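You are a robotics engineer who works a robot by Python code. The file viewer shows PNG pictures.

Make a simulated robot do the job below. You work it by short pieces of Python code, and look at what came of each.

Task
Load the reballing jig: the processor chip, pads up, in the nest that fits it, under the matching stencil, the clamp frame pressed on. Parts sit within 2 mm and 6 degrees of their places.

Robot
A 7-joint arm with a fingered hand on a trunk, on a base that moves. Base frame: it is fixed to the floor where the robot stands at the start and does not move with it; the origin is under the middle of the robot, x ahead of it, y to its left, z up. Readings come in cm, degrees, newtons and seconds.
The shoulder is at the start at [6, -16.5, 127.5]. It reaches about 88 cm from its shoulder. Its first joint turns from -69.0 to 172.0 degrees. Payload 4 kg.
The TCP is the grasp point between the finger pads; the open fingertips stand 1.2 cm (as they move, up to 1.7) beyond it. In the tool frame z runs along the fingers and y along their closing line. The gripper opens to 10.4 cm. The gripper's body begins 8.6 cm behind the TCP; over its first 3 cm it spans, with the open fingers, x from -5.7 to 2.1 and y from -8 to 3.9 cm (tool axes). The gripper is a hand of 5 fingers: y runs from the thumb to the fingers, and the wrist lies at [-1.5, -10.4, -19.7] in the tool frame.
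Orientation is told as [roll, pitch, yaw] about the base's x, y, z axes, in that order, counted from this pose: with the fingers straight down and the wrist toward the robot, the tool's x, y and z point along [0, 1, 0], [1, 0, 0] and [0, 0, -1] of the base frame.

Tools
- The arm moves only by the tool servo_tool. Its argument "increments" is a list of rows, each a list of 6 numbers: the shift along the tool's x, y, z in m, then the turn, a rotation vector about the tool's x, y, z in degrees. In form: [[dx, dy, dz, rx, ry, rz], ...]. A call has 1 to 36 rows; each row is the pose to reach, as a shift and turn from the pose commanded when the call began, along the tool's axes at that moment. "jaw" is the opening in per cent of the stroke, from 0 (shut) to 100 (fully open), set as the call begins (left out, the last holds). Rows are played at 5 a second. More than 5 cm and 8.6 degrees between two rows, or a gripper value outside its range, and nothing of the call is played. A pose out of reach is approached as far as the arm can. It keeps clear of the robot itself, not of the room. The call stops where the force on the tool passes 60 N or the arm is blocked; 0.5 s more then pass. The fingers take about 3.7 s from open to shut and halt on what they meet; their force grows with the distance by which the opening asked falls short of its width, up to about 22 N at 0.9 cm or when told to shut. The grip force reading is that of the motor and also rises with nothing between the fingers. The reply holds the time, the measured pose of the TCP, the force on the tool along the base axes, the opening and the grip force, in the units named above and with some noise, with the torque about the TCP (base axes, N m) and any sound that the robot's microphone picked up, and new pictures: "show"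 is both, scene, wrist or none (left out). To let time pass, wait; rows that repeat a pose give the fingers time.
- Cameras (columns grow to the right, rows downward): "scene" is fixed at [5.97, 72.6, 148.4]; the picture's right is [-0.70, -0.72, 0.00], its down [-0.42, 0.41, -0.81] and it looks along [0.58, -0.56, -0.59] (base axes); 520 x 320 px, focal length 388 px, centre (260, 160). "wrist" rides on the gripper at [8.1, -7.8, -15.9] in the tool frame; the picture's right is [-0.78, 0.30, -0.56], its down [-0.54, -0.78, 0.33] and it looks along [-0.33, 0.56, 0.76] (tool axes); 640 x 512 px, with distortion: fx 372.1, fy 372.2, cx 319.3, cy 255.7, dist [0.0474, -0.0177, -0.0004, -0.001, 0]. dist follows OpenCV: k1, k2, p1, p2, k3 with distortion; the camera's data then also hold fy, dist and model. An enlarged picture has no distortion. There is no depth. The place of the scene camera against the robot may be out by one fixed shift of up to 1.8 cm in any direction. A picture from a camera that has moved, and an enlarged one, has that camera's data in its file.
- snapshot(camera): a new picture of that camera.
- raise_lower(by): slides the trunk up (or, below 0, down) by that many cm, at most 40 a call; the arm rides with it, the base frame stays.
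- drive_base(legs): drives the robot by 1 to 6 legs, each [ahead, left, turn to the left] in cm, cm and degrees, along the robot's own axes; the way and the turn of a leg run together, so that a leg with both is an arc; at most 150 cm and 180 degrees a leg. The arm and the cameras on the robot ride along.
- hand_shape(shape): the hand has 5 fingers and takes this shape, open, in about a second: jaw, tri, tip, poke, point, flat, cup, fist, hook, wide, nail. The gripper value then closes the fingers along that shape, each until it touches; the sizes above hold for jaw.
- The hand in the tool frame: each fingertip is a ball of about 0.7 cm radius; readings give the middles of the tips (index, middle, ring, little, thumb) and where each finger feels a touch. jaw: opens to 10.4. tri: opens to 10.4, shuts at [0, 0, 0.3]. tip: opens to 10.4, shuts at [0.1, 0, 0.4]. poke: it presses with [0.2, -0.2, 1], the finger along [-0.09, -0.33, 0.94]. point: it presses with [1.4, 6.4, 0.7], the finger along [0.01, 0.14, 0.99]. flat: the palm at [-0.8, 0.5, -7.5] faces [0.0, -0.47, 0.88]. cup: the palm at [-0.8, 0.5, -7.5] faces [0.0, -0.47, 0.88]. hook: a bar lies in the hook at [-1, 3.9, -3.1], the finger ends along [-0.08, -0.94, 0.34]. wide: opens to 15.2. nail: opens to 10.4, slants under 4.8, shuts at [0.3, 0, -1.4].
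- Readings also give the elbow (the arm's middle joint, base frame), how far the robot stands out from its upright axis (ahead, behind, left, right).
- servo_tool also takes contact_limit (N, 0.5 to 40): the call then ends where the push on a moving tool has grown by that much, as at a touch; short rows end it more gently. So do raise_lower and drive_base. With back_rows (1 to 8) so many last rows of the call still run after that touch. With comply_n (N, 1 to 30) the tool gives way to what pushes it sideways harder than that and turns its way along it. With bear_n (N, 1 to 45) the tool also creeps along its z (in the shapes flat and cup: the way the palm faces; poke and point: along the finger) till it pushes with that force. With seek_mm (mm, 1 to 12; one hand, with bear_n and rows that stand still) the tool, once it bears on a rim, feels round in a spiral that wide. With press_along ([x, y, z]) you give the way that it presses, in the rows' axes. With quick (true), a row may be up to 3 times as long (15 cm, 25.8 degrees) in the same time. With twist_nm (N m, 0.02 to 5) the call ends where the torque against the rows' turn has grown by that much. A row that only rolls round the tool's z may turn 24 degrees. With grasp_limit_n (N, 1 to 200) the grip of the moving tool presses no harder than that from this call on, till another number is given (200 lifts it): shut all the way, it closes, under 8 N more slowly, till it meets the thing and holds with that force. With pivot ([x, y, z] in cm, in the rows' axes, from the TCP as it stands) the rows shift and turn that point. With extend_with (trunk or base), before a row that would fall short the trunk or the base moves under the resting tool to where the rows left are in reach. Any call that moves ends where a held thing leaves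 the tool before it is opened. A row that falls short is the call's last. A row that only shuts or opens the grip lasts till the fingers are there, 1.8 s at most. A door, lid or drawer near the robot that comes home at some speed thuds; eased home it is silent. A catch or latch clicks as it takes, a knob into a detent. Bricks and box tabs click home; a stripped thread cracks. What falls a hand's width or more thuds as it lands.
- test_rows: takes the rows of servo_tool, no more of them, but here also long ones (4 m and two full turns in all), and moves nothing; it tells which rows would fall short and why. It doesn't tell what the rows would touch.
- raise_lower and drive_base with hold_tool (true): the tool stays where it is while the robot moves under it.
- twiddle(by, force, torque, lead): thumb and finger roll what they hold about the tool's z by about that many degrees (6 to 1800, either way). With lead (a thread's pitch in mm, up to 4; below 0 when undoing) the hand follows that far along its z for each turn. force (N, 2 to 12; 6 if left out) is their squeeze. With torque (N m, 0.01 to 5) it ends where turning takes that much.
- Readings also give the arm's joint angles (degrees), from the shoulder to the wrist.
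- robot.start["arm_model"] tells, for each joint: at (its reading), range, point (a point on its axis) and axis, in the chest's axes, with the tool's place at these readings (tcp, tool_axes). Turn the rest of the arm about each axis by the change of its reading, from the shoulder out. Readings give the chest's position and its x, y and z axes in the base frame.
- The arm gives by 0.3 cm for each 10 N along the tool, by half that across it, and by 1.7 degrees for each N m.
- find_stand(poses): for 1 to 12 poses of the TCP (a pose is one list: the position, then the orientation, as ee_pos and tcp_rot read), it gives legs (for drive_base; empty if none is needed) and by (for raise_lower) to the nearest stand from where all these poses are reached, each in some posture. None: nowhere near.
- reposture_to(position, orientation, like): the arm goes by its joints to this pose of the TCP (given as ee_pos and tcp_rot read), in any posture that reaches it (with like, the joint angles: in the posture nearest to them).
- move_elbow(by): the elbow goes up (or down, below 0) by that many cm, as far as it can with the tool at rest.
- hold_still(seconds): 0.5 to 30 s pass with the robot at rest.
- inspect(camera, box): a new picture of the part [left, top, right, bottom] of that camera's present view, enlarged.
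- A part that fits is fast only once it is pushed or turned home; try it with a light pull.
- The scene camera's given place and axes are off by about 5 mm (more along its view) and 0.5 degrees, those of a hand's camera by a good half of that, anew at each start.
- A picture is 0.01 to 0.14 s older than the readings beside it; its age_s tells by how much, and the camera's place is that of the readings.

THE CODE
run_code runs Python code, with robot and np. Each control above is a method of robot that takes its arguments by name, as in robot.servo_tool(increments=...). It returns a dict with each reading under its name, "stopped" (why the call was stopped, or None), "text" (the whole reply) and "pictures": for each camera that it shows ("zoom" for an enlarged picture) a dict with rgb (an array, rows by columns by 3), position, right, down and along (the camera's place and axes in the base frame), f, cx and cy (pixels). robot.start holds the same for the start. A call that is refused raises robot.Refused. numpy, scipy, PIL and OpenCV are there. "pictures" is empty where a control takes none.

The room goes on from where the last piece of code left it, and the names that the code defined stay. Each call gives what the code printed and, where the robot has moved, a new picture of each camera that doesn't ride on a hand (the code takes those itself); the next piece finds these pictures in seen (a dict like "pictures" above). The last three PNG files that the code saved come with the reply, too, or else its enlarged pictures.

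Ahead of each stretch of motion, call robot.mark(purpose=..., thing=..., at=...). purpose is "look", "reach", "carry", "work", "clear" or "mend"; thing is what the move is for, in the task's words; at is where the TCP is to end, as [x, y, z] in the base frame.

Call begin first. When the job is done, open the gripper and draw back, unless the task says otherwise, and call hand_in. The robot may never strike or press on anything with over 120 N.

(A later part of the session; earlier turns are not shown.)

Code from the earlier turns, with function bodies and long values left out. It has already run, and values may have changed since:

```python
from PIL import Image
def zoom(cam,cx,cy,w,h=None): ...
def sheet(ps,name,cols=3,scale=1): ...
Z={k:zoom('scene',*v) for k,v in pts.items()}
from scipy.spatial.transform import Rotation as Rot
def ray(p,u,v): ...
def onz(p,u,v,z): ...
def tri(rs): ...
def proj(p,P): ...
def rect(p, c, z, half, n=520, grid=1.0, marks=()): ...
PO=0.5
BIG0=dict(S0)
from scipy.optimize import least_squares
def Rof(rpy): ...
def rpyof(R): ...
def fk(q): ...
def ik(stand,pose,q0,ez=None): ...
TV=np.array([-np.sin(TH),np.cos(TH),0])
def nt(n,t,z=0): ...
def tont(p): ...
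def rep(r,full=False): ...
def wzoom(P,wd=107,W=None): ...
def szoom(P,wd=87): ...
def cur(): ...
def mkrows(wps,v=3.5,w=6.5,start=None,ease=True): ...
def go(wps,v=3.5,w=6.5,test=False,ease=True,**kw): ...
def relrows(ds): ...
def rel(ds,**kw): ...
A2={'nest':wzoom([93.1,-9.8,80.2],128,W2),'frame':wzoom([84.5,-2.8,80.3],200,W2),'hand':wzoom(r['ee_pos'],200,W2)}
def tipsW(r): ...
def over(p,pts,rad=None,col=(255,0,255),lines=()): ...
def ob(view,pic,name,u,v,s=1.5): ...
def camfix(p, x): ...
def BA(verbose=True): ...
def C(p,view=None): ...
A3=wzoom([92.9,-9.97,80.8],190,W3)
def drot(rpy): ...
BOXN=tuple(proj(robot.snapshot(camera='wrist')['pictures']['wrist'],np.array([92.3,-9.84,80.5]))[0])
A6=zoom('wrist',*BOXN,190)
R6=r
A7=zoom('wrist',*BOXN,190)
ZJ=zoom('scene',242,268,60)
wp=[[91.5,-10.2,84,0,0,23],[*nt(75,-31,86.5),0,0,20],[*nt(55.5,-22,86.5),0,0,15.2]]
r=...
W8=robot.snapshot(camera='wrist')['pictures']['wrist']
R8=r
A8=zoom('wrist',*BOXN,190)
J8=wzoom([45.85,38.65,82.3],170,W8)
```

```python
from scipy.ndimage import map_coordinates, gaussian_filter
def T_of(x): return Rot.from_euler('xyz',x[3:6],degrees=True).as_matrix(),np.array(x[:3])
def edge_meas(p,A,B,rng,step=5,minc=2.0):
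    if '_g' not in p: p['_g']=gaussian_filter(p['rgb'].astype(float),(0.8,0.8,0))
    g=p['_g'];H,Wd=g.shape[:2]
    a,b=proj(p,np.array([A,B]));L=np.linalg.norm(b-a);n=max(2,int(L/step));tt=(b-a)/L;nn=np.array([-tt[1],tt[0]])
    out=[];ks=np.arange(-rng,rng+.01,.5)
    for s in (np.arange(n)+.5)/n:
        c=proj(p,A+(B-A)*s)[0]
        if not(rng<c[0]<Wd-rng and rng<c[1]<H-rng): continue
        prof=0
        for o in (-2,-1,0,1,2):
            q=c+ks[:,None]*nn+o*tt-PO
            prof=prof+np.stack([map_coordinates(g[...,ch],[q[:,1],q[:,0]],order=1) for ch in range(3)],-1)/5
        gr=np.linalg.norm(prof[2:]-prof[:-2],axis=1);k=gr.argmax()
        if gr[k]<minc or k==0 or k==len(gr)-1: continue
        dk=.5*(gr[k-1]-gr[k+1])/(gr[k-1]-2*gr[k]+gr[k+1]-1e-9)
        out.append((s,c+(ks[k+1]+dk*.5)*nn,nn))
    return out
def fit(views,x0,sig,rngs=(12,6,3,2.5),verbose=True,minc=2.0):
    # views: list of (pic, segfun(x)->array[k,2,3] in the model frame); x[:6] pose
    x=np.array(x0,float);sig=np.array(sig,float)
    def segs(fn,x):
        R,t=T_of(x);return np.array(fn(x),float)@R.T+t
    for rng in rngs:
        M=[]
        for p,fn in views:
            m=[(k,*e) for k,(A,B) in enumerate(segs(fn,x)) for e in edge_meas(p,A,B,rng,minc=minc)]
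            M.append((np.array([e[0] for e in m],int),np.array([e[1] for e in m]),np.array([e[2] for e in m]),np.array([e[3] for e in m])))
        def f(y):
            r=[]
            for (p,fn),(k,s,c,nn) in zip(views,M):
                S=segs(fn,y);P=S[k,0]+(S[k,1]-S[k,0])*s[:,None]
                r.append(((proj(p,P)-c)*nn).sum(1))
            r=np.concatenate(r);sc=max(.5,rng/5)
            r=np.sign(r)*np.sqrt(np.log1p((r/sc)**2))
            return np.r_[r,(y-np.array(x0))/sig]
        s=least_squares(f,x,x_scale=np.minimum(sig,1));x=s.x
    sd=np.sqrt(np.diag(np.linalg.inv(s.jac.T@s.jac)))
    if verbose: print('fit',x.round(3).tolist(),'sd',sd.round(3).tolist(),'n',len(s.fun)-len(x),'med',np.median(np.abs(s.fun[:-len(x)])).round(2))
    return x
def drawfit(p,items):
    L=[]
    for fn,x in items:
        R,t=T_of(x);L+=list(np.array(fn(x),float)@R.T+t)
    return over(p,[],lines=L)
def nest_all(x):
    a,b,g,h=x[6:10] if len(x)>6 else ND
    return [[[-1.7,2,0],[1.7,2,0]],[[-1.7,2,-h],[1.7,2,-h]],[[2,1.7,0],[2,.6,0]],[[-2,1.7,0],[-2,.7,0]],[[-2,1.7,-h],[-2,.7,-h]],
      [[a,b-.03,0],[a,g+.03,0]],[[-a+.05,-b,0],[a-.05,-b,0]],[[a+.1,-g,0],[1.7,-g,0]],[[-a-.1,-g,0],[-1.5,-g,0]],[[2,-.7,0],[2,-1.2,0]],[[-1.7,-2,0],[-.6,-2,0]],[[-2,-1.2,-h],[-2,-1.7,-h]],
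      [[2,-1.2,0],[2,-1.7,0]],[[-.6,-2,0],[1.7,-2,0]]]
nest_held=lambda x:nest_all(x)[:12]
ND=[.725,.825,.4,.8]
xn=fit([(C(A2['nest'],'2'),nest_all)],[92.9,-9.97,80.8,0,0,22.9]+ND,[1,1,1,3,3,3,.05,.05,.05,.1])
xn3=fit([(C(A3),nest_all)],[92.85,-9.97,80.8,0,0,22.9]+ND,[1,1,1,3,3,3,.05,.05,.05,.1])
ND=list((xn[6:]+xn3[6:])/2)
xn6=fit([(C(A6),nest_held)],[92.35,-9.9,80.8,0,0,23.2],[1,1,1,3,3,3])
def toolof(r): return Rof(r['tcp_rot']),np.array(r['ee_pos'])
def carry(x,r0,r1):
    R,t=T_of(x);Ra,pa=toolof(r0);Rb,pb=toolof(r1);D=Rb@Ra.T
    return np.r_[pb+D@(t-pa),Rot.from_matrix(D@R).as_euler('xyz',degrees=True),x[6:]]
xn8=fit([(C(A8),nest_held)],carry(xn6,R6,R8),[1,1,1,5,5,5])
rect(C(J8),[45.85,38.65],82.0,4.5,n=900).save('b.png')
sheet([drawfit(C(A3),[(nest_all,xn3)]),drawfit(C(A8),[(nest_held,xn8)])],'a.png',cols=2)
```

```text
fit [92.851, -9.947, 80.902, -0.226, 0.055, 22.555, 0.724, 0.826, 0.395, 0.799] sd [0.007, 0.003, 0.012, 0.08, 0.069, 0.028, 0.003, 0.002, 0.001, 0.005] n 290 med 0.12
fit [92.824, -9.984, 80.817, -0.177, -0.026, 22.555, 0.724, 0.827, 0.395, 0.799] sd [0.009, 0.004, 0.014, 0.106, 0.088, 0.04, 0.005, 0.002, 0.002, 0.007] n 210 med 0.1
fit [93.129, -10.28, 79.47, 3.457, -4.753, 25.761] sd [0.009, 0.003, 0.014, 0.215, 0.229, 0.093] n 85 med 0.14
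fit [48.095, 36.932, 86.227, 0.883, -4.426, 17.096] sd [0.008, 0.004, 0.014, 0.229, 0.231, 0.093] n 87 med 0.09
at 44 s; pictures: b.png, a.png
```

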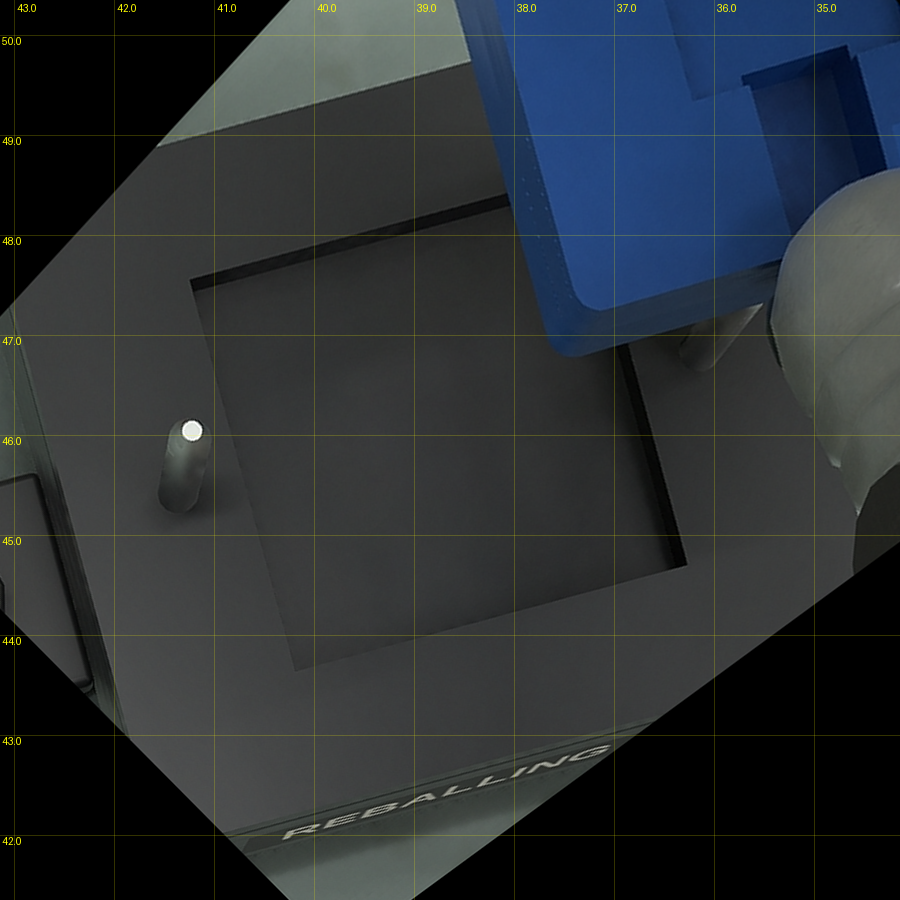

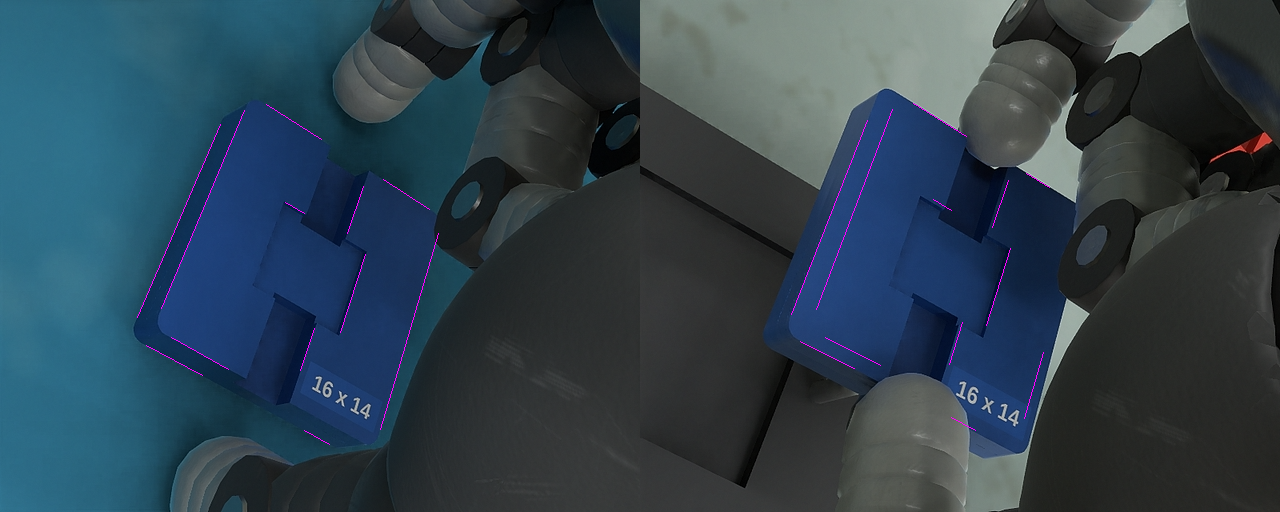

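```python
def pnp(p,corr,x0,sig=(2,2,.3,1,1,5)):
    def f(x):
        R,t=T_of(x);P=np.array([c[0] for c in corr],float)@R.T+t
        return np.r_[(proj(p,P)-np.array([c[1] for c in corr])).ravel(),(x-np.array(x0[:6]))/np.array(sig)]
    s=least_squares(f,np.array(x0[:6],float));print('pnp',s.x.round(2),np.abs(s.fun[:-6]).max().round(1));return s.x
a,b=ND[:2]
x=pnp(C(A6),[([a,b,0],(286,198)),([a,-b,0],(373,251)),([-a,-b,0],(347,339)),([-a,b,0],(256,287))],[92.35,-9.9,80.8,0,0,23.2])
xn6=fit([(C(A6),nest_held)],x,[1,1,1,3,3,3],rngs=(5,3,2.5))
x=pnp(C(A8),[([a,b,0],(280,197)),([a,-b,0],(369,249)),([-a,-b,0],(344,336)),([-a,b,0],(250,285))],carry(xn6,R6,R8))
xn8=fit([(C(A8),nest_held)],x,[1,1,1,5,5,5],rngs=(5,3,2.5))
print(carry(xn6,R6,R8).round(2))
def jig8(x):
    h,dp,fu=x[6:9] if len(x)>6 else JD
    return [[[h,1.9,0],[h,-1.0,0]],[[h,1.8,-dp],[h,-1.0,-dp]],[[-1.9,-h,0],[0.1,-h,0]],[[-1.7,-h,-dp],[.1,-h,-dp]],[[-h,1.9,0],[-h,-1.9,0]],[[-1.9,h,0],[1.8,h,0]],[[fu,1.2,0],[fu,-1.2,0]]]
JD=[2.03,.3,3.3]
x=pnp(C(J8),[([2.03,2.03,0],(890-640,71)),([-2.03,-2.03,0],(1010-640,434)),([-2.03,2.03,0],(767-640,314))],[46.1,38.75,82,0,0,15])
xj8=fit([(C(J8),jig8)],np.r_[x,JD],[1,1,.05,.3,.3,5,.1,.1,.1],rngs=(4,3,2.5),minc=1.0)
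sheet([drawfit(C(J8),[(jig8,xj8)]),drawfit(C(A8),[(nest_held,xn8)])],'a.png',cols=2)
# pin top height
R,t=T_of(xj8);pb=t+R@np.array([0,2.7,0]);print(tri([(pb,np.array([0,0,1.])),ray(C(J8),827-640,141.5)]))
K8={'chip':wzoom([79.2,52,80.1],60,W8),'sten':wzoom([60.8,52.9,81],140,W8)}
sheet(list(K8.values()),'b.png',cols=2)
SJ8=szoom([46.3,38.3,85],100);Image.fromarray(SJ8['rgb']).resize((1040,640),Image.LANCZOS).save('c.png')
```

```text
pnp [ 9.217e+01 -9.850e+00  8.070e+01 -1.000e-02  2.000e-01  2.386e+01] 0.3
fit [92.022, -9.785, 80.922, -0.282, 0.181, 23.786] sd [0.005, 0.002, 0.007, 0.075, 0.078, 0.044] n 190 med 0.13
pnp [47.2  37.47 87.46 -1.3   0.32 15.83] 0.9
fit [47.1, 37.533, 87.609, -1.839, -0.244, 15.441] sd [0.004, 0.002, 0.007, 0.077, 0.079, 0.043] n 186 med 0.11
[47.01 37.59 87.78 -0.39 -0.22 15.39]
pnp [ 4.614e+01  3.877e+01  8.198e+01 -4.000e-02  5.400e-01  1.509e+01] 0.3
fit [46.136, 38.762, 81.978, -0.142, 0.106, 15.133, 2.034, 0.299, 3.3] sd [0.02, 0.011, 0.05, 0.116, 0.1, 0.039, 0.005, 0.004, 0.1] n 216 med 0.08
(array([45.43135108, 41.36938037, 83.50418485]), [np.float64(0.0013783835234259284), np.float64(0.0013783835234354475)])
at 44 s; pictures: a.png, b.png, c.png
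```

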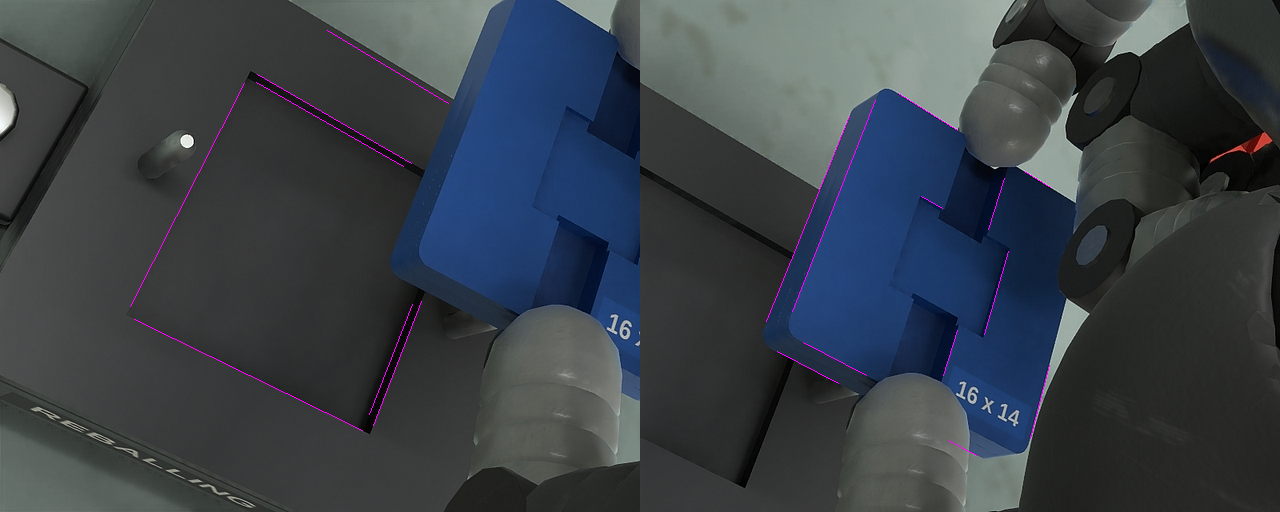

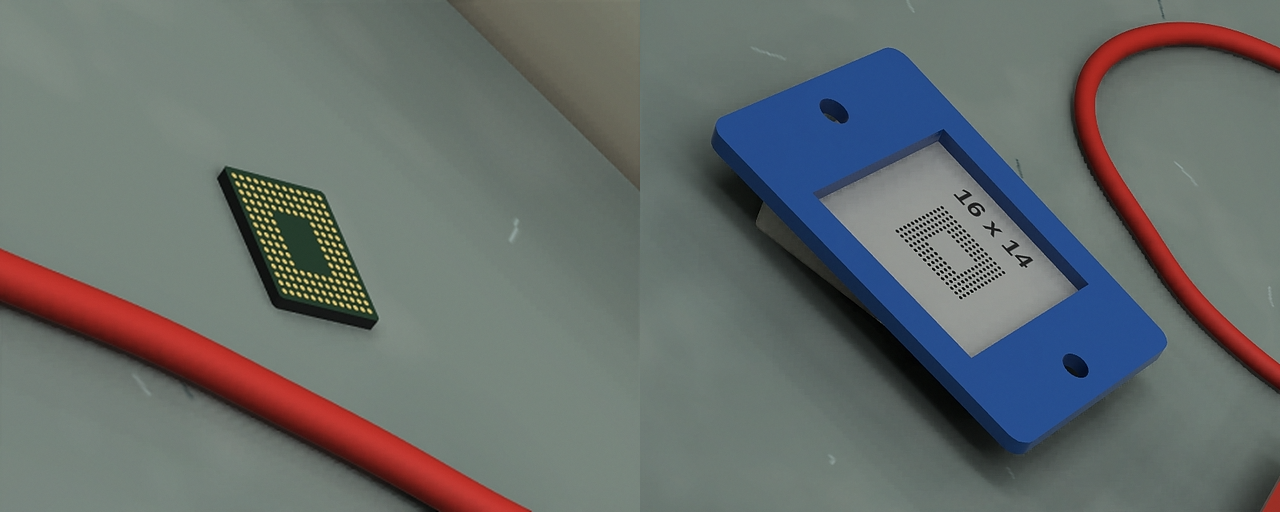

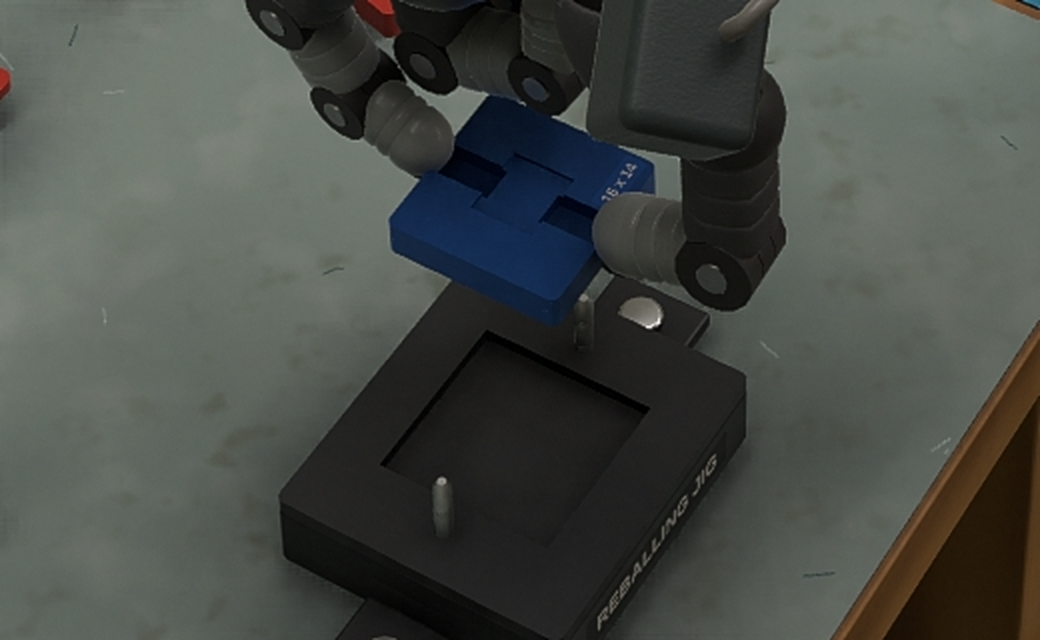

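```python
JD=[2.025,.3,3.45]
jigA=lambda x:jig8(x)[:6]
xj8=fit([(C(J8),jigA)],xj8[:6],[1,1,.3,.3,.3,5],rngs=(3,2.5),minc=1.0)
def delta(xo,xt):
    Ro,to=T_of(xo);Rt,tt=T_of(xt);D=Rt@Ro.T;p,_=cur()
    return tt+D@(p-to)-p,Rot.from_matrix(D).as_rotvec(degrees=True)
xt=xj8.copy();xt[2]+=.8+.45
d,a=delta(xn8,xt);print(d,a)
r=rel([[d[0]*kx,d[1]*kx,d[2]*kz,*(a*kx)] for kx,kz in [(.25,.06),(.65,.22),(.92,.45),(1,.68),(1,.86),(1,.96),(1,1)]])
A9=zoom('wrist',BOXN[0]-30,BOXN[1],190);R9=r
Image.fromarray(A9['rgb']).resize((1280,1024),Image.LANCZOS).save('a.png')
xn9=fit([(C(A9),nest_held)],carry(xn8,R8,R9),[1,1,1,5,5,5],rngs=(5,3,2.5))
drawfit(C(A9),[(nest_held,xn9),(jigA,xj8)]).save('b.png')
SJ=szoom([46.3,38.3,83],80);Image.fromarray(SJ['rgb']).resize((1040,640),Image.LANCZOS).save('c.png')
```

```text
fit [46.102, 38.78, 82.061, -0.227, 0.027, 15.126] sd [0.004, 0.002, 0.011, 0.11, 0.093, 0.039] n 218 med 0.07
[-1.01284501  1.27520752 -4.30667636] [ 1.48404613  0.68578697 -0.31177079]
{'stopped': None, 'ee_pos': [46.23, 38.51, 82.09], 'tcp_rot': [1.9, 0.3, 14.6], 'contact_force': [0.3, -1.1, -0.5], 'torque': [0.0, 0.03, 0.0], 'gripper_width': 3.42, 'grasp_force': 5.5, 'joint angles': [58.1, 85.1, -102.6, 135.8, 11.5, -49.7, 84.8]} tips [0.14, 2.33, -1.41] [0.06, -2.62, -1.55] {'touch': [[-0.24, 2.07, -0.8], None, None, None, [-0.21, -1.97, -0.79]], "joints allow a turn about the tool's z of": [100.0, -30.0]}
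fit [46.229, 38.545, 82.71, -4.47, 3.23, 13.533] sd [0.007, 0.006, 0.016, 0.265, 0.344, 0.172] n 76 med 0.33
at 46 s; pictures: scene, a.png, b.png, c.png
```

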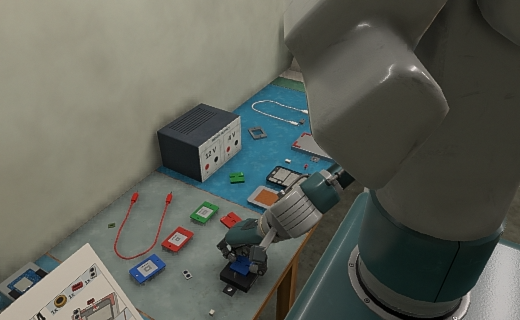

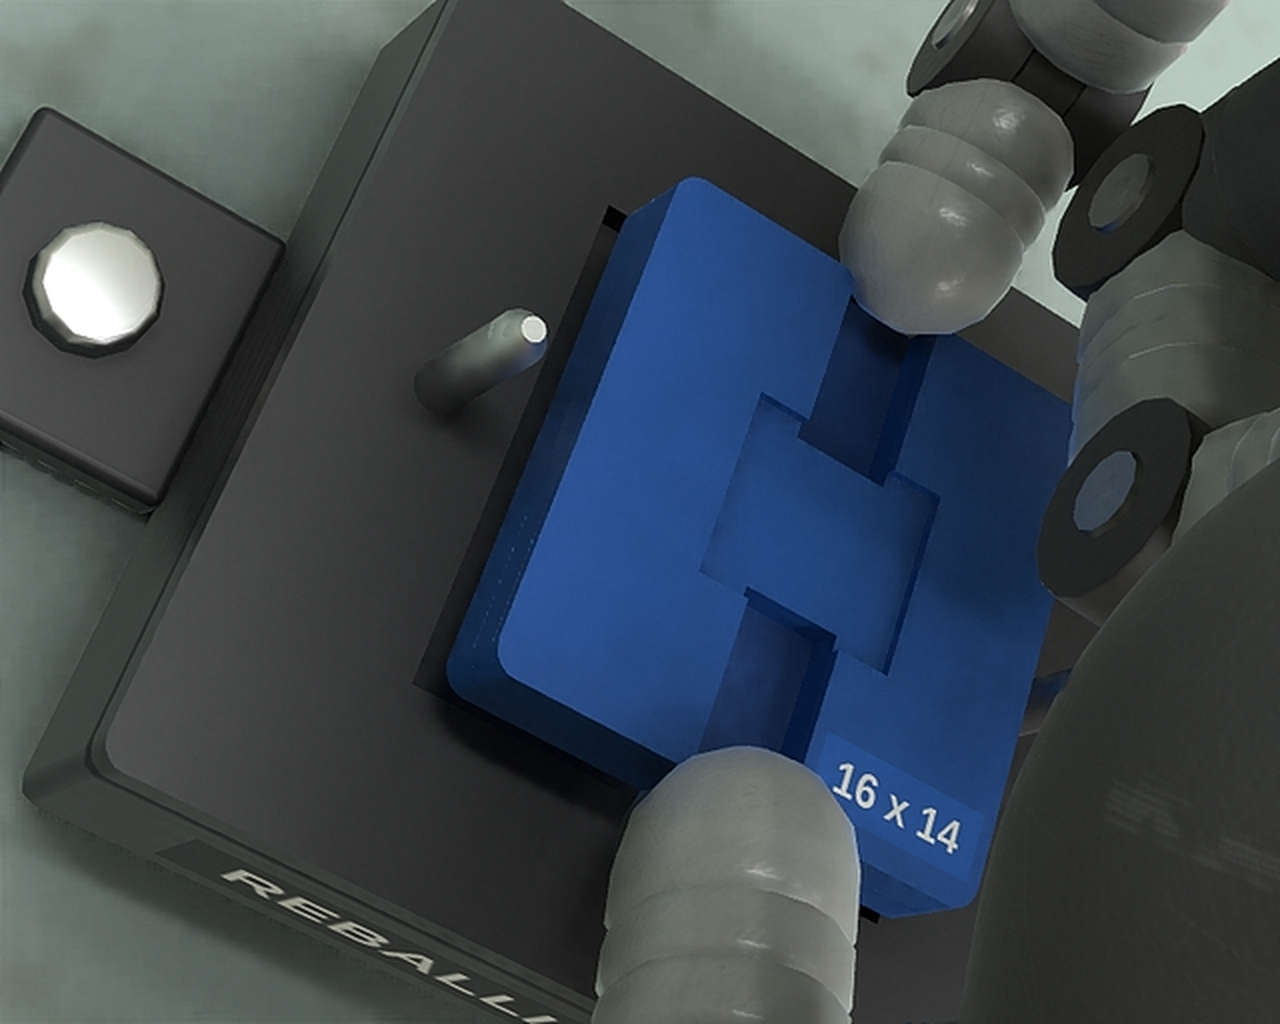

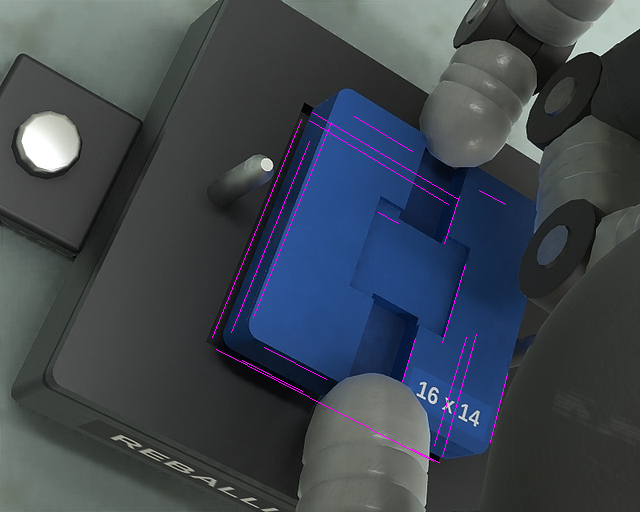

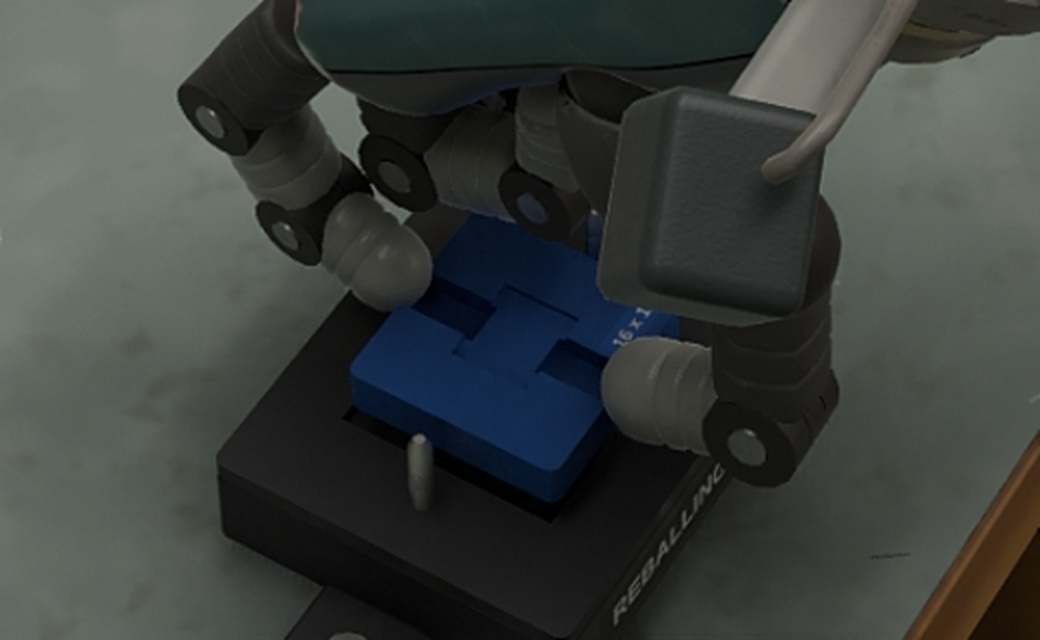

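```python
def camof(p): return np.array([p['right'],p['down'],p['along']]).T,np.array(p['position'])
def carry(x,p0,p1):
    R,t=T_of(x);Ra,pa=camof(p0);Rb,pb=camof(p1);D=Rb@Ra.T
    return np.r_[pb+D@(t-pa),Rot.from_matrix(D@R).as_euler('xyz',degrees=True),x[6:]]
xn9=fit([(C(A9),nest_held)],carry(xn8,A8,A9),[1,1,1,5,5,5],rngs=(5,3,2.5))
h=2.025
xj9=pnp(C(A9),[([h,h,0],(607/2,204/2)),([-h,h,0],(414/2,683/2)),([-h,-h,0],(878/2,923/2)),([0,2.7,1.52],(534/2,329/2))],xj8,sig=(1,1,.3,.1,.1,2))
print(xn9-xj9)
drawfit(C(A9),[(nest_held,xn9),(jigA,xj9)]).save('b.png')
rect(C(A9),xj9[:2],xj9[2],6,n=1200).save('a.png')
```

```text
fit [45.938, 38.879, 83.495, -0.093, 0.066, 15.179] sd [0.004, 0.002, 0.007, 0.077, 0.078, 0.044] n 192 med 0.12
pnp [ 4.608e+01  3.888e+01  8.218e+01 -2.000e-01  4.000e-02  1.521e+01] 1.0
[-1.42402824e-01  7.98210262e-04  1.31409936e+00  1.03992961e-01
  2.66937100e-02 -3.25054719e-02]
at 46 s; pictures: b.png, a.png
```

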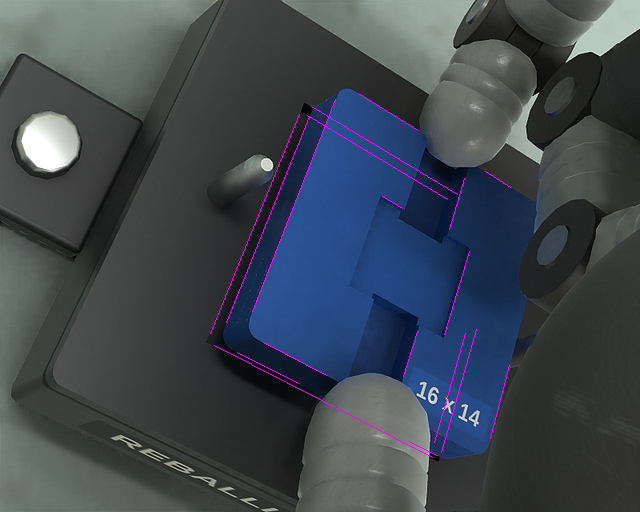

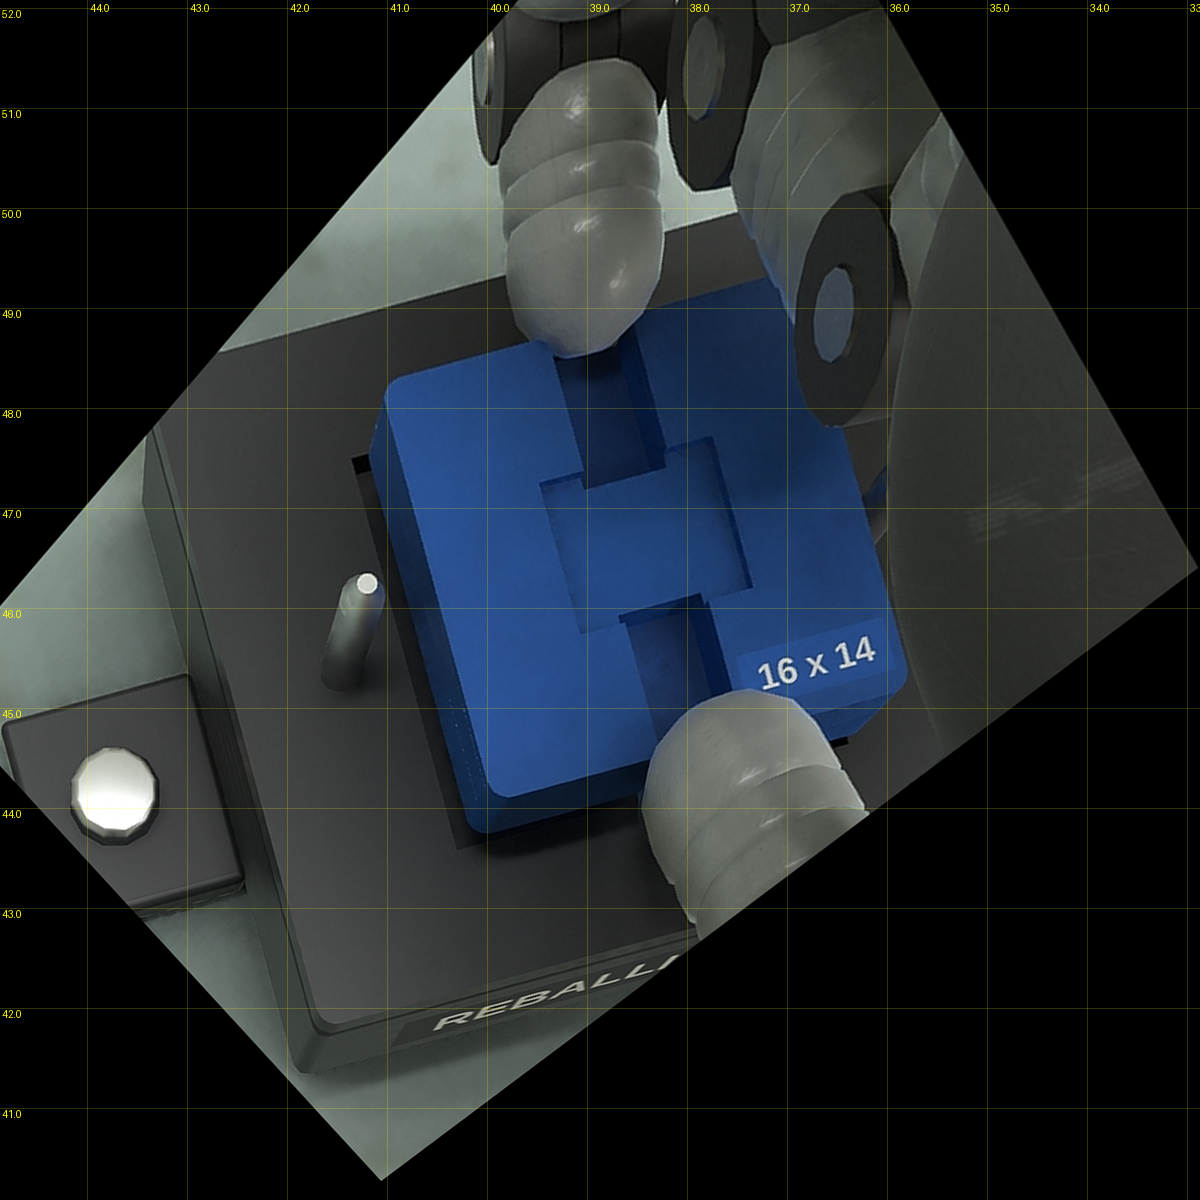

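```python
def jigO(x):
    vL,uN,uF=x[6:9] if len(x)>6 else JO
    return [[[-3,vL,0],[2.2,vL,0]],[[-uN,3.4,0],[-uN,.5,0]],[[uF,3.0,0],[uF,.4,0]]]
xx=fit([(C(A9),jigO)],np.r_[xj9,3.70,3.30,3.39],[.001]*6+[.2]*3,rngs=(6,3,2.5),minc=1)
JO=list(xx[6:])
def meas_nest(pprev,xnp,xjp):
    A=zoom('wrist',BOXN[0]-30,BOXN[1],190)
    xn=fit([(C(A),nest_held)],carry(xnp,pprev,A),[1,1,1,5,5,5],rngs=(7,4,2.5),verbose=False)
    g=A['rgb'].astype(float).mean(2);R,t=T_of(xjp);pin=t+R@[0,2.7,1.52];u,v=proj(C(A),pin)[0].astype(int)
    sub=gaussian_filter(g[v-22:v+22,u-22:u+22],3);k=np.unravel_index(sub.argmax(),sub.shape)
    x0=xjp.copy();x0[:3]+=onz(C(A),u-22+k[1]+.5,v-22+k[0]+.5,pin[2])-pin
    xj=fit([(C(A),jigO)],x0,[.3,.3,.15,.1,.1,1],rngs=(3.5,3,2.5),minc=1,verbose=False)
    print('nest-jig',(xn-xj).round(3),'jig',xj.round(2))
    return A,xn,xj
d=xj9[:3]-xn9[:3]
r=rel([[d[0],d[1],-.15],[d[0],d[1],-.36]])
A10,xn10,xj10=meas_nest(A9,xn9,xj9)
drawfit(C(A10),[(nest_held,xn10),(jigO,xj10)]).resize((1280,1024),Image.LANCZOS).save('a.png')
```

```text
fit [46.08, 38.878, 82.181, -0.197, 0.039, 15.211, 3.801, 3.291, 3.392] sd [0.001, 0.001, 0.001, 0.001, 0.001, 0.001, 0.001, 0.007, 0.002] n 100 med 0.32
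{'stopped': None, 'ee_pos': [46.41, 38.4, 81.95], 'tcp_rot': [1.8, 0.3, 14.6], 'contact_force': [-0.2, 0.6, -0.7], 'torque': [0.04, -0.01, -0.01], 'gripper_width': 3.42, 'grasp_force': 4.7, 'joint angles': [57.9, 84.9, -102.6, 135.2, 11.3, -49.3, 84.9]} tips [0.14, 2.33, -1.41] [0.06, -2.62, -1.55] {'touch': [[-0.23, 1.93, -0.82], None, None, None, [-0.26, -1.92, -0.73]], "joints allow a turn about the tool's z of": [100.0, -30.0]}
nest-jig [ 0.112 -0.124  0.964  0.013  0.059  0.122] jig [ 4.613e+01  3.881e+01  8.218e+01 -1.900e-01  4.000e-02  1.500e+01]
at 47 s; pictures: scene, a.png
```

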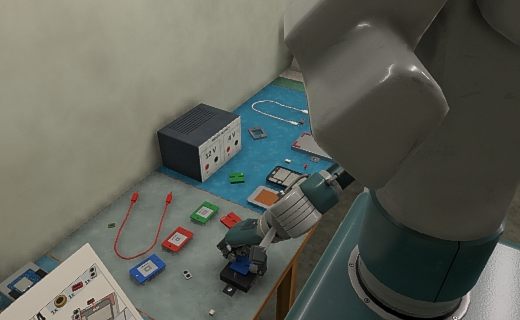

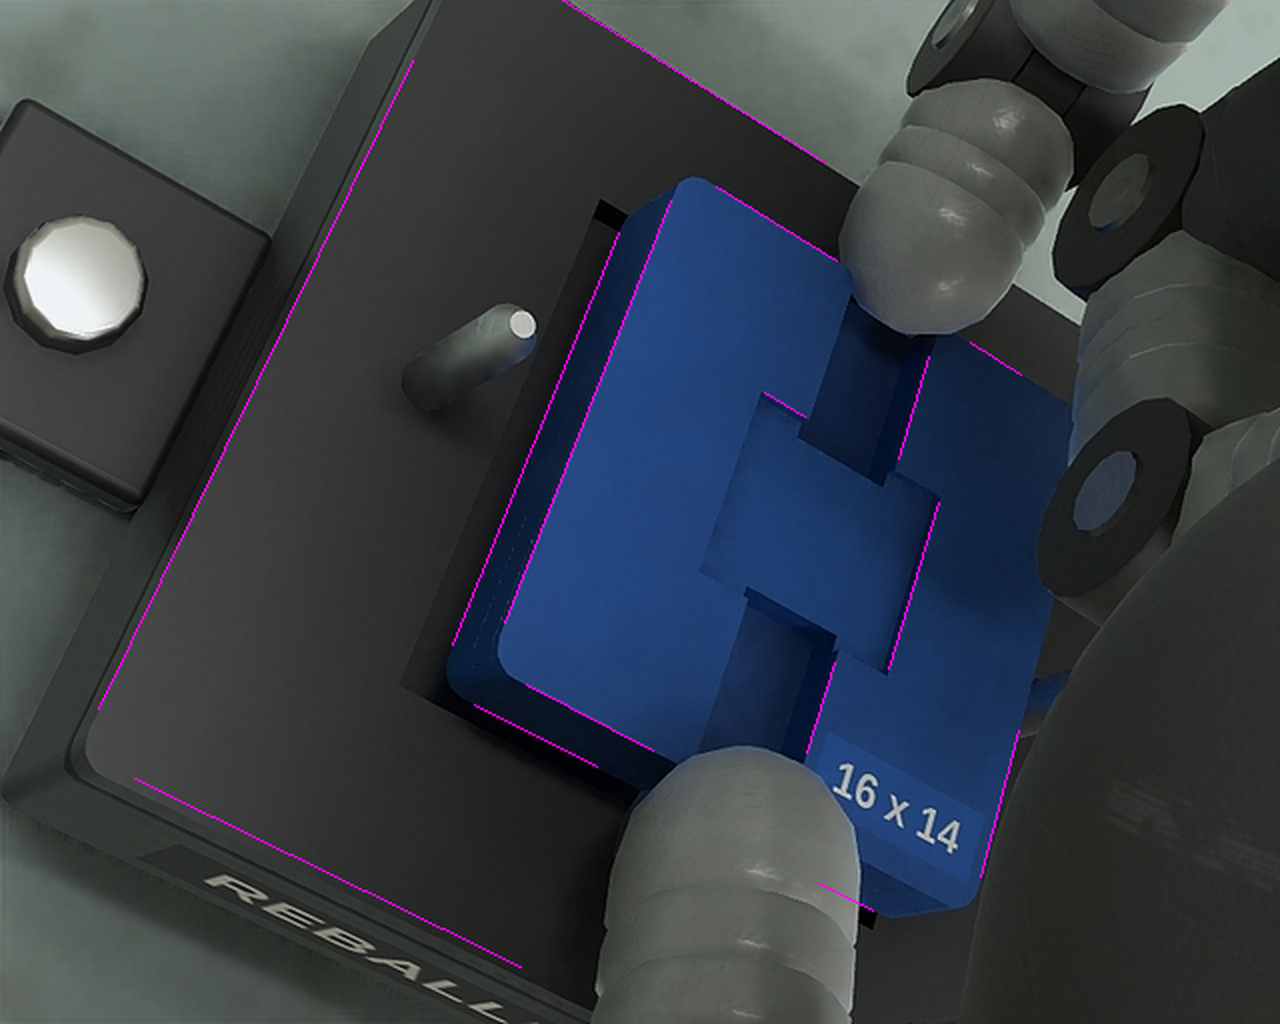

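```python
x=pnp(C(A10),[([h,h,0],(598/2,198/2)),([-h,h,0],(399/2,685/2)),([-h,-h,0],(874/2,930/2)),([0,2.7,1.52],(523/2,324/2))],xj10,sig=(1,1,.3,.1,.1,2));print(xn10-x)
r=rel([[-.09,.1,-.05],[-.09,.1,-.17],[-.09,.1,-.29],[-.09,.1,-.41],[-.09,.1,-.53]],contact_limit=2)
A11,xn11,xj11=meas_nest(A10,xn10,xj10)
drawfit(C(A11),[(nest_held,xn11),(jigO,xj11)]).resize((1280,1024),Image.LANCZOS).save('a.png')
```

```text
pnp [ 4.619e+01  3.882e+01  8.211e+01 -1.600e-01  6.000e-02  1.513e+01] 1.2
[ 0.05672047 -0.13338158  1.02957511 -0.01292745  0.03760437 -0.010154  ]
{'stopped': "stopped in row 5: the force on the tool changed by as much as was asked; the commanded pose now lies on the row's line, as far along as the tool got", 'ee_pos': [46.3, 38.71, 81.45], 'tcp_rot': [1.8, 0.3, 14.7], 'contact_force': [-0.4, -0.4, -0.2], 'torque': [-0.02, 0.04, 0.01], 'gripper_width': 3.39, 'grasp_force': 5.0, 'joint angles': [57.3, 84.0, -102.7, 134.9, 10.3, -49.7, 85.8]} tips [0.14, 2.33, -1.41] [0.06, -2.62, -1.55] {'touch': [[-0.11, 2.0, -0.88], None, None, None, [-0.1, -2.02, -0.83]], "joints allow a turn about the tool's z of": [100.0, -30.0], 'stopped in row 5': "the force on the tool changed by as much as was asked; the commanded pose now lies on the row's line, as far along as the tool got"}
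nest-jig [ 0.014  0.133  0.584  3.899 -0.153  0.327] jig [ 4.598e+01  3.890e+01  8.218e+01 -2.000e-01  4.000e-02  1.499e+01]
at 48 s; pictures: scene, a.png
```

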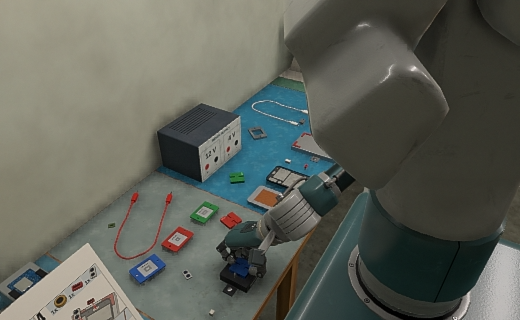

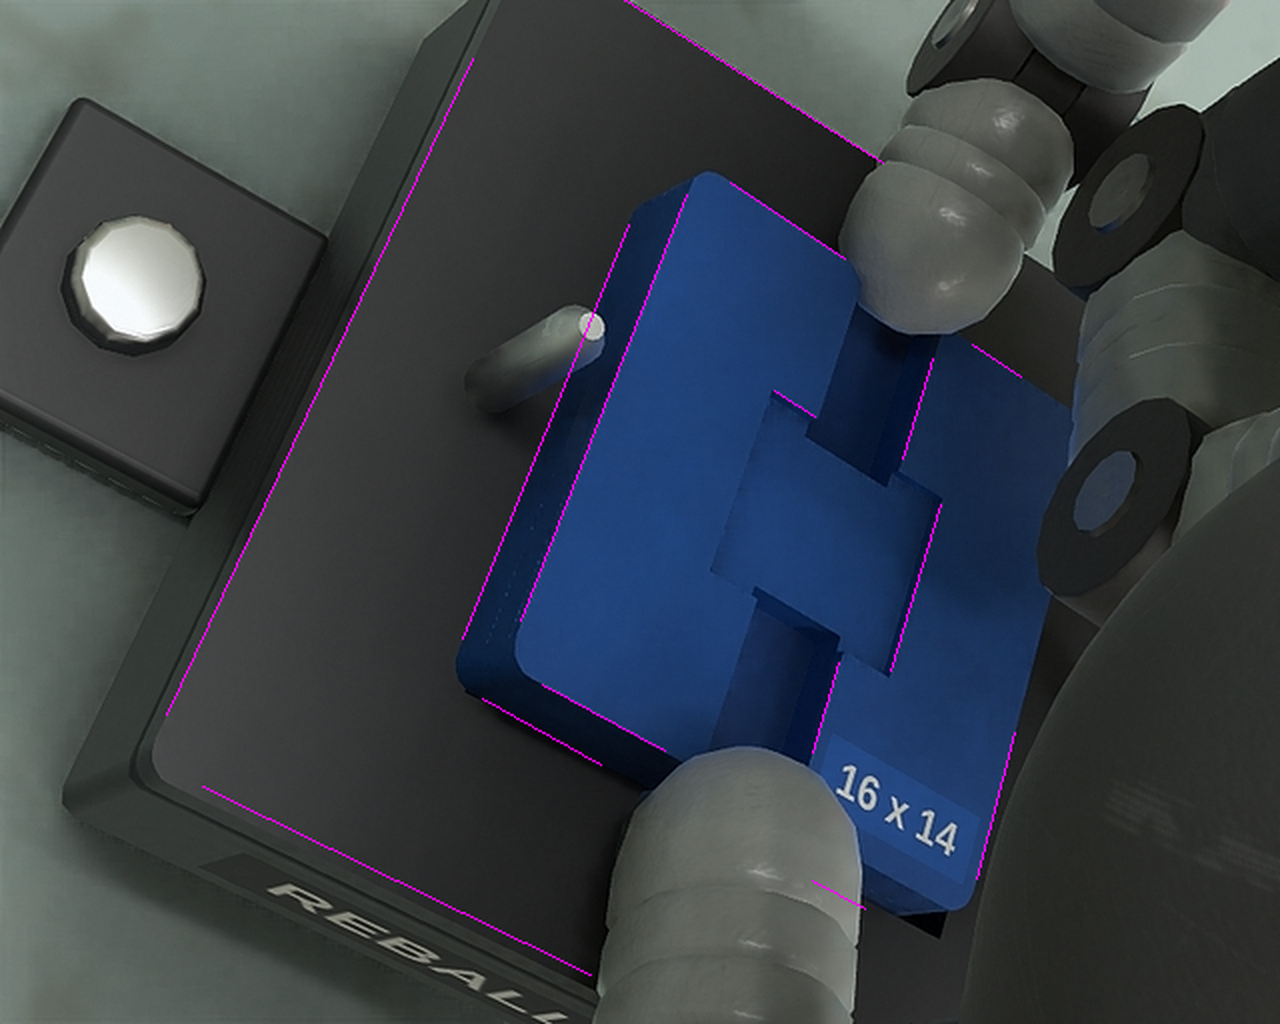

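```python
r=rel([-.07*TV,-.14*TV+[0,0,-.03]],contact_limit=3)
A12,xn12,xj12=meas_nest(A11,xn11,xj11)
drawfit(C(A12),[(nest_held,xn12),(jigO,xj12)]).resize((1280,1024),Image.LANCZOS).save('a.png')
```

```text
{'stopped': None, 'ee_pos': [46.42, 38.54, 81.39], 'tcp_rot': [1.9, 0.3, 14.7], 'contact_force': [0.5, 1.2, 0.0], 'torque': [0.01, -0.03, 0.02], 'gripper_width': 3.42, 'grasp_force': 5.3, 'joint angles': [57.2, 84.3, -102.7, 134.6, 10.2, -49.2, 85.7]} tips [0.14, 2.33, -1.41] [0.06, -2.62, -1.55] {'touch': [[-0.08, 2.03, -0.79], None, None, None, [-0.2, -1.99, -0.78]], "joints allow a turn about the tool's z of": [100.0, -30.0]}
nest-jig [ 0.181 -0.066  0.338 -1.178 -1.356  0.56 ] jig [ 4.595e+01  3.879e+01  8.217e+01 -1.900e-01  4.000e-02  1.504e+01]
at 49 s; pictures: scene, a.png
```

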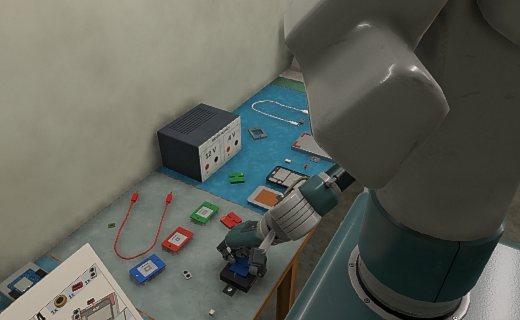

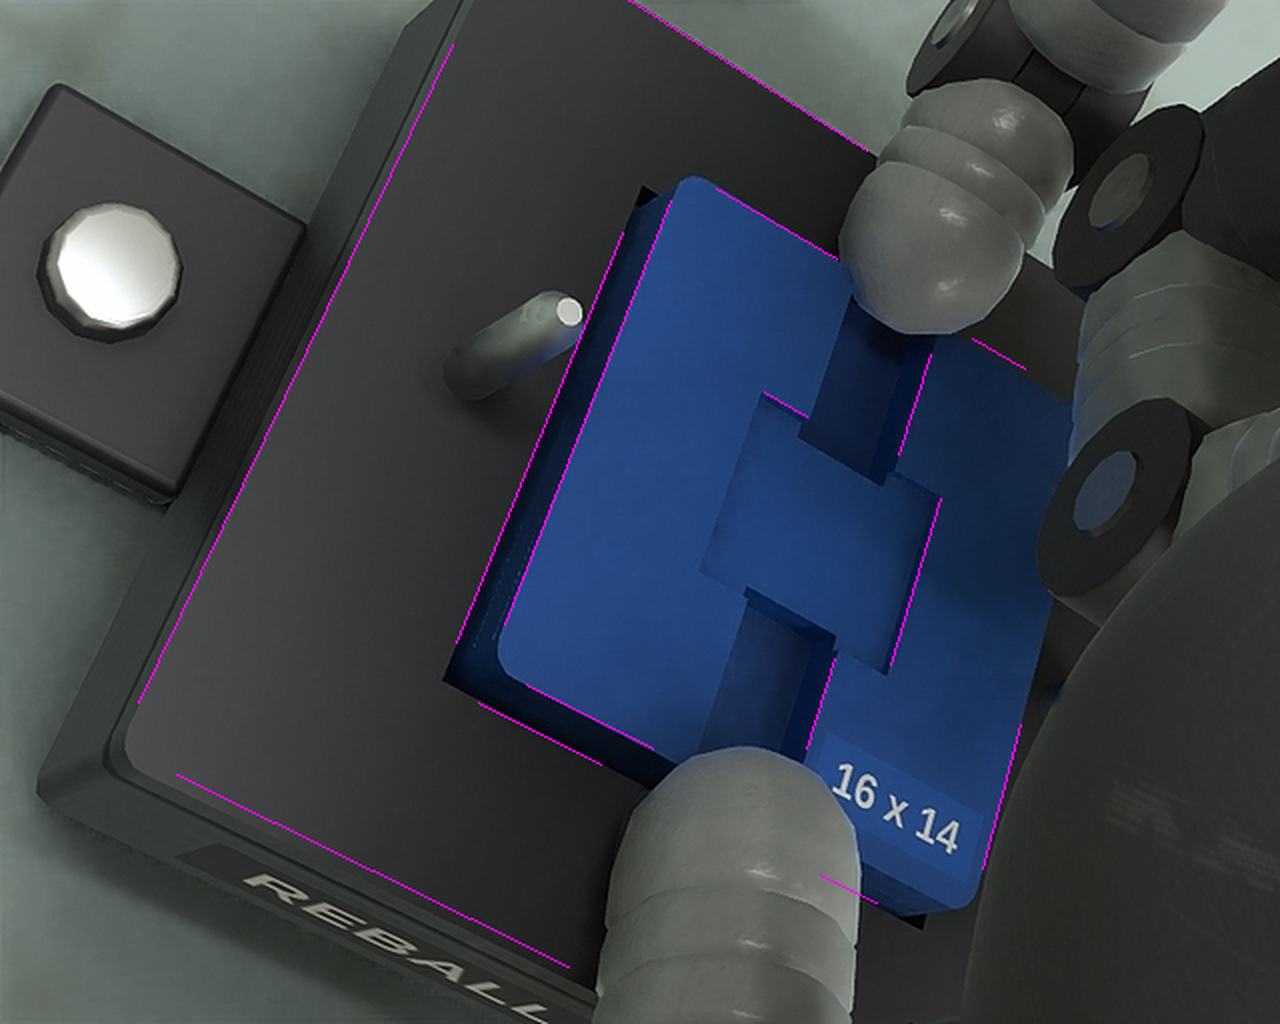

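```python
robot.mark(purpose='clear',thing='nest',at=[47,38.5,84.5])
r=rel([[0,0.02,0],[0,.02,.05],[0,.02,.3],[0,0,1.2],[.2,0,2.3],[.4,0,2.9]],jaw=44)
W13=robot.snapshot(camera='wrist')['pictures']['wrist']
A13=wzoom([46,38.8,82.6],170,W13)
Image.fromarray(A13['rgb']).resize((1280,1024),Image.LANCZOS).save('a.png')
for uv in [(0,0),(0,80),(120,0),(0,150)]: P=onz(C(W8),*uv,80);print(uv,P.round(1),tont(P))
for uv in [(351,472+500),(565,780+500)]:
    for z in [80,85,90,95,100,105,110]: P=onz(C(BIG0),*uv,z);print(uv,P.round(1),tont(P))
# far sheet for size
for uv in [(380+900,343),(516+900,213)]: P=onz(C(BIG0),*uv,80);print('far bottom',tont(P))
o,dd=ray(C(BIG0),262+900,62);P0=onz(C(BIG0),1280,343,80);P=o+dd*((P0-o)@TV)/(dd@TV);print('far top',tont(P))
```

```text
{'stopped': None, 'ee_pos': [46.9, 38.66, 84.29], 'tcp_rot': [1.8, 0.3, 14.7], 'contact_force': [0.3, -0.5, -0.1], 'torque': [0.0, -0.02, -0.01], 'gripper_width': 4.4, 'grasp_force': 0.1, 'joint angles': [59.9, 86.9, -99.7, 137.5, 17.5, -50.5, 80.5]} tips [0.07, 2.96, -1.36] [0.11, -3.04, -1.44] {"joints allow a turn about the tool's z of": [100.0, -30.0]}
(0, 0) [52.  62.3 80. ] [66.5 46.4 80. ]
(0, 80) [48.4 57.9 80. ] [61.9 43.2 80. ]
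(120, 0) [59.  60.7 80. ] [72.9 43.1 80. ]
(0, 150) [45.6 54.6 80. ] [58.3 40.7 80. ]
(351, 972) [77.9 58.8 80. ] [90.6 36.3 80. ]
(351, 972) [72.6 59.8 85. ] [85.8 38.7 85. ]
(351, 972) [67.4 60.9 90. ] [81.  41.1 90. ]
(351, 972) [62.1 61.9 95. ] [76.2 43.5 95. ]
(351, 972) [ 56.9  62.9 100. ] [ 71.4  45.8 100. ]
(351, 972) [ 51.6  64.  105. ] [ 66.6  48.2 105. ]
(351, 972) [ 46.4  65.  110. ] [ 61.8  50.6 110. ]
(565, 1280) [51.6 60.  80. ] [65.5 44.4 80. ]
(565, 1280) [48.2 61.  85. ] [62.5 46.2 85. ]
(565, 1280) [44.9 61.9 90. ] [59.5 48.  90. ]
(565, 1280) [41.5 62.9 95. ] [56.5 49.8 95. ]
(565, 1280) [ 38.1  63.8 100. ] [ 53.5  51.6 100. ]
(565, 1280) [ 34.8  64.8 105. ] [ 50.5  53.4 105. ]
(565, 1280) [ 31.4  65.7 110. ] [ 47.5  55.2 110. ]
far bottom [ 77.6 -70.2  80. ]
far bottom [  77.9 -112.5   80. ]
far top [ 92.5 -70.2 106.1]
at 52 s; pictures: scene, a.png
```

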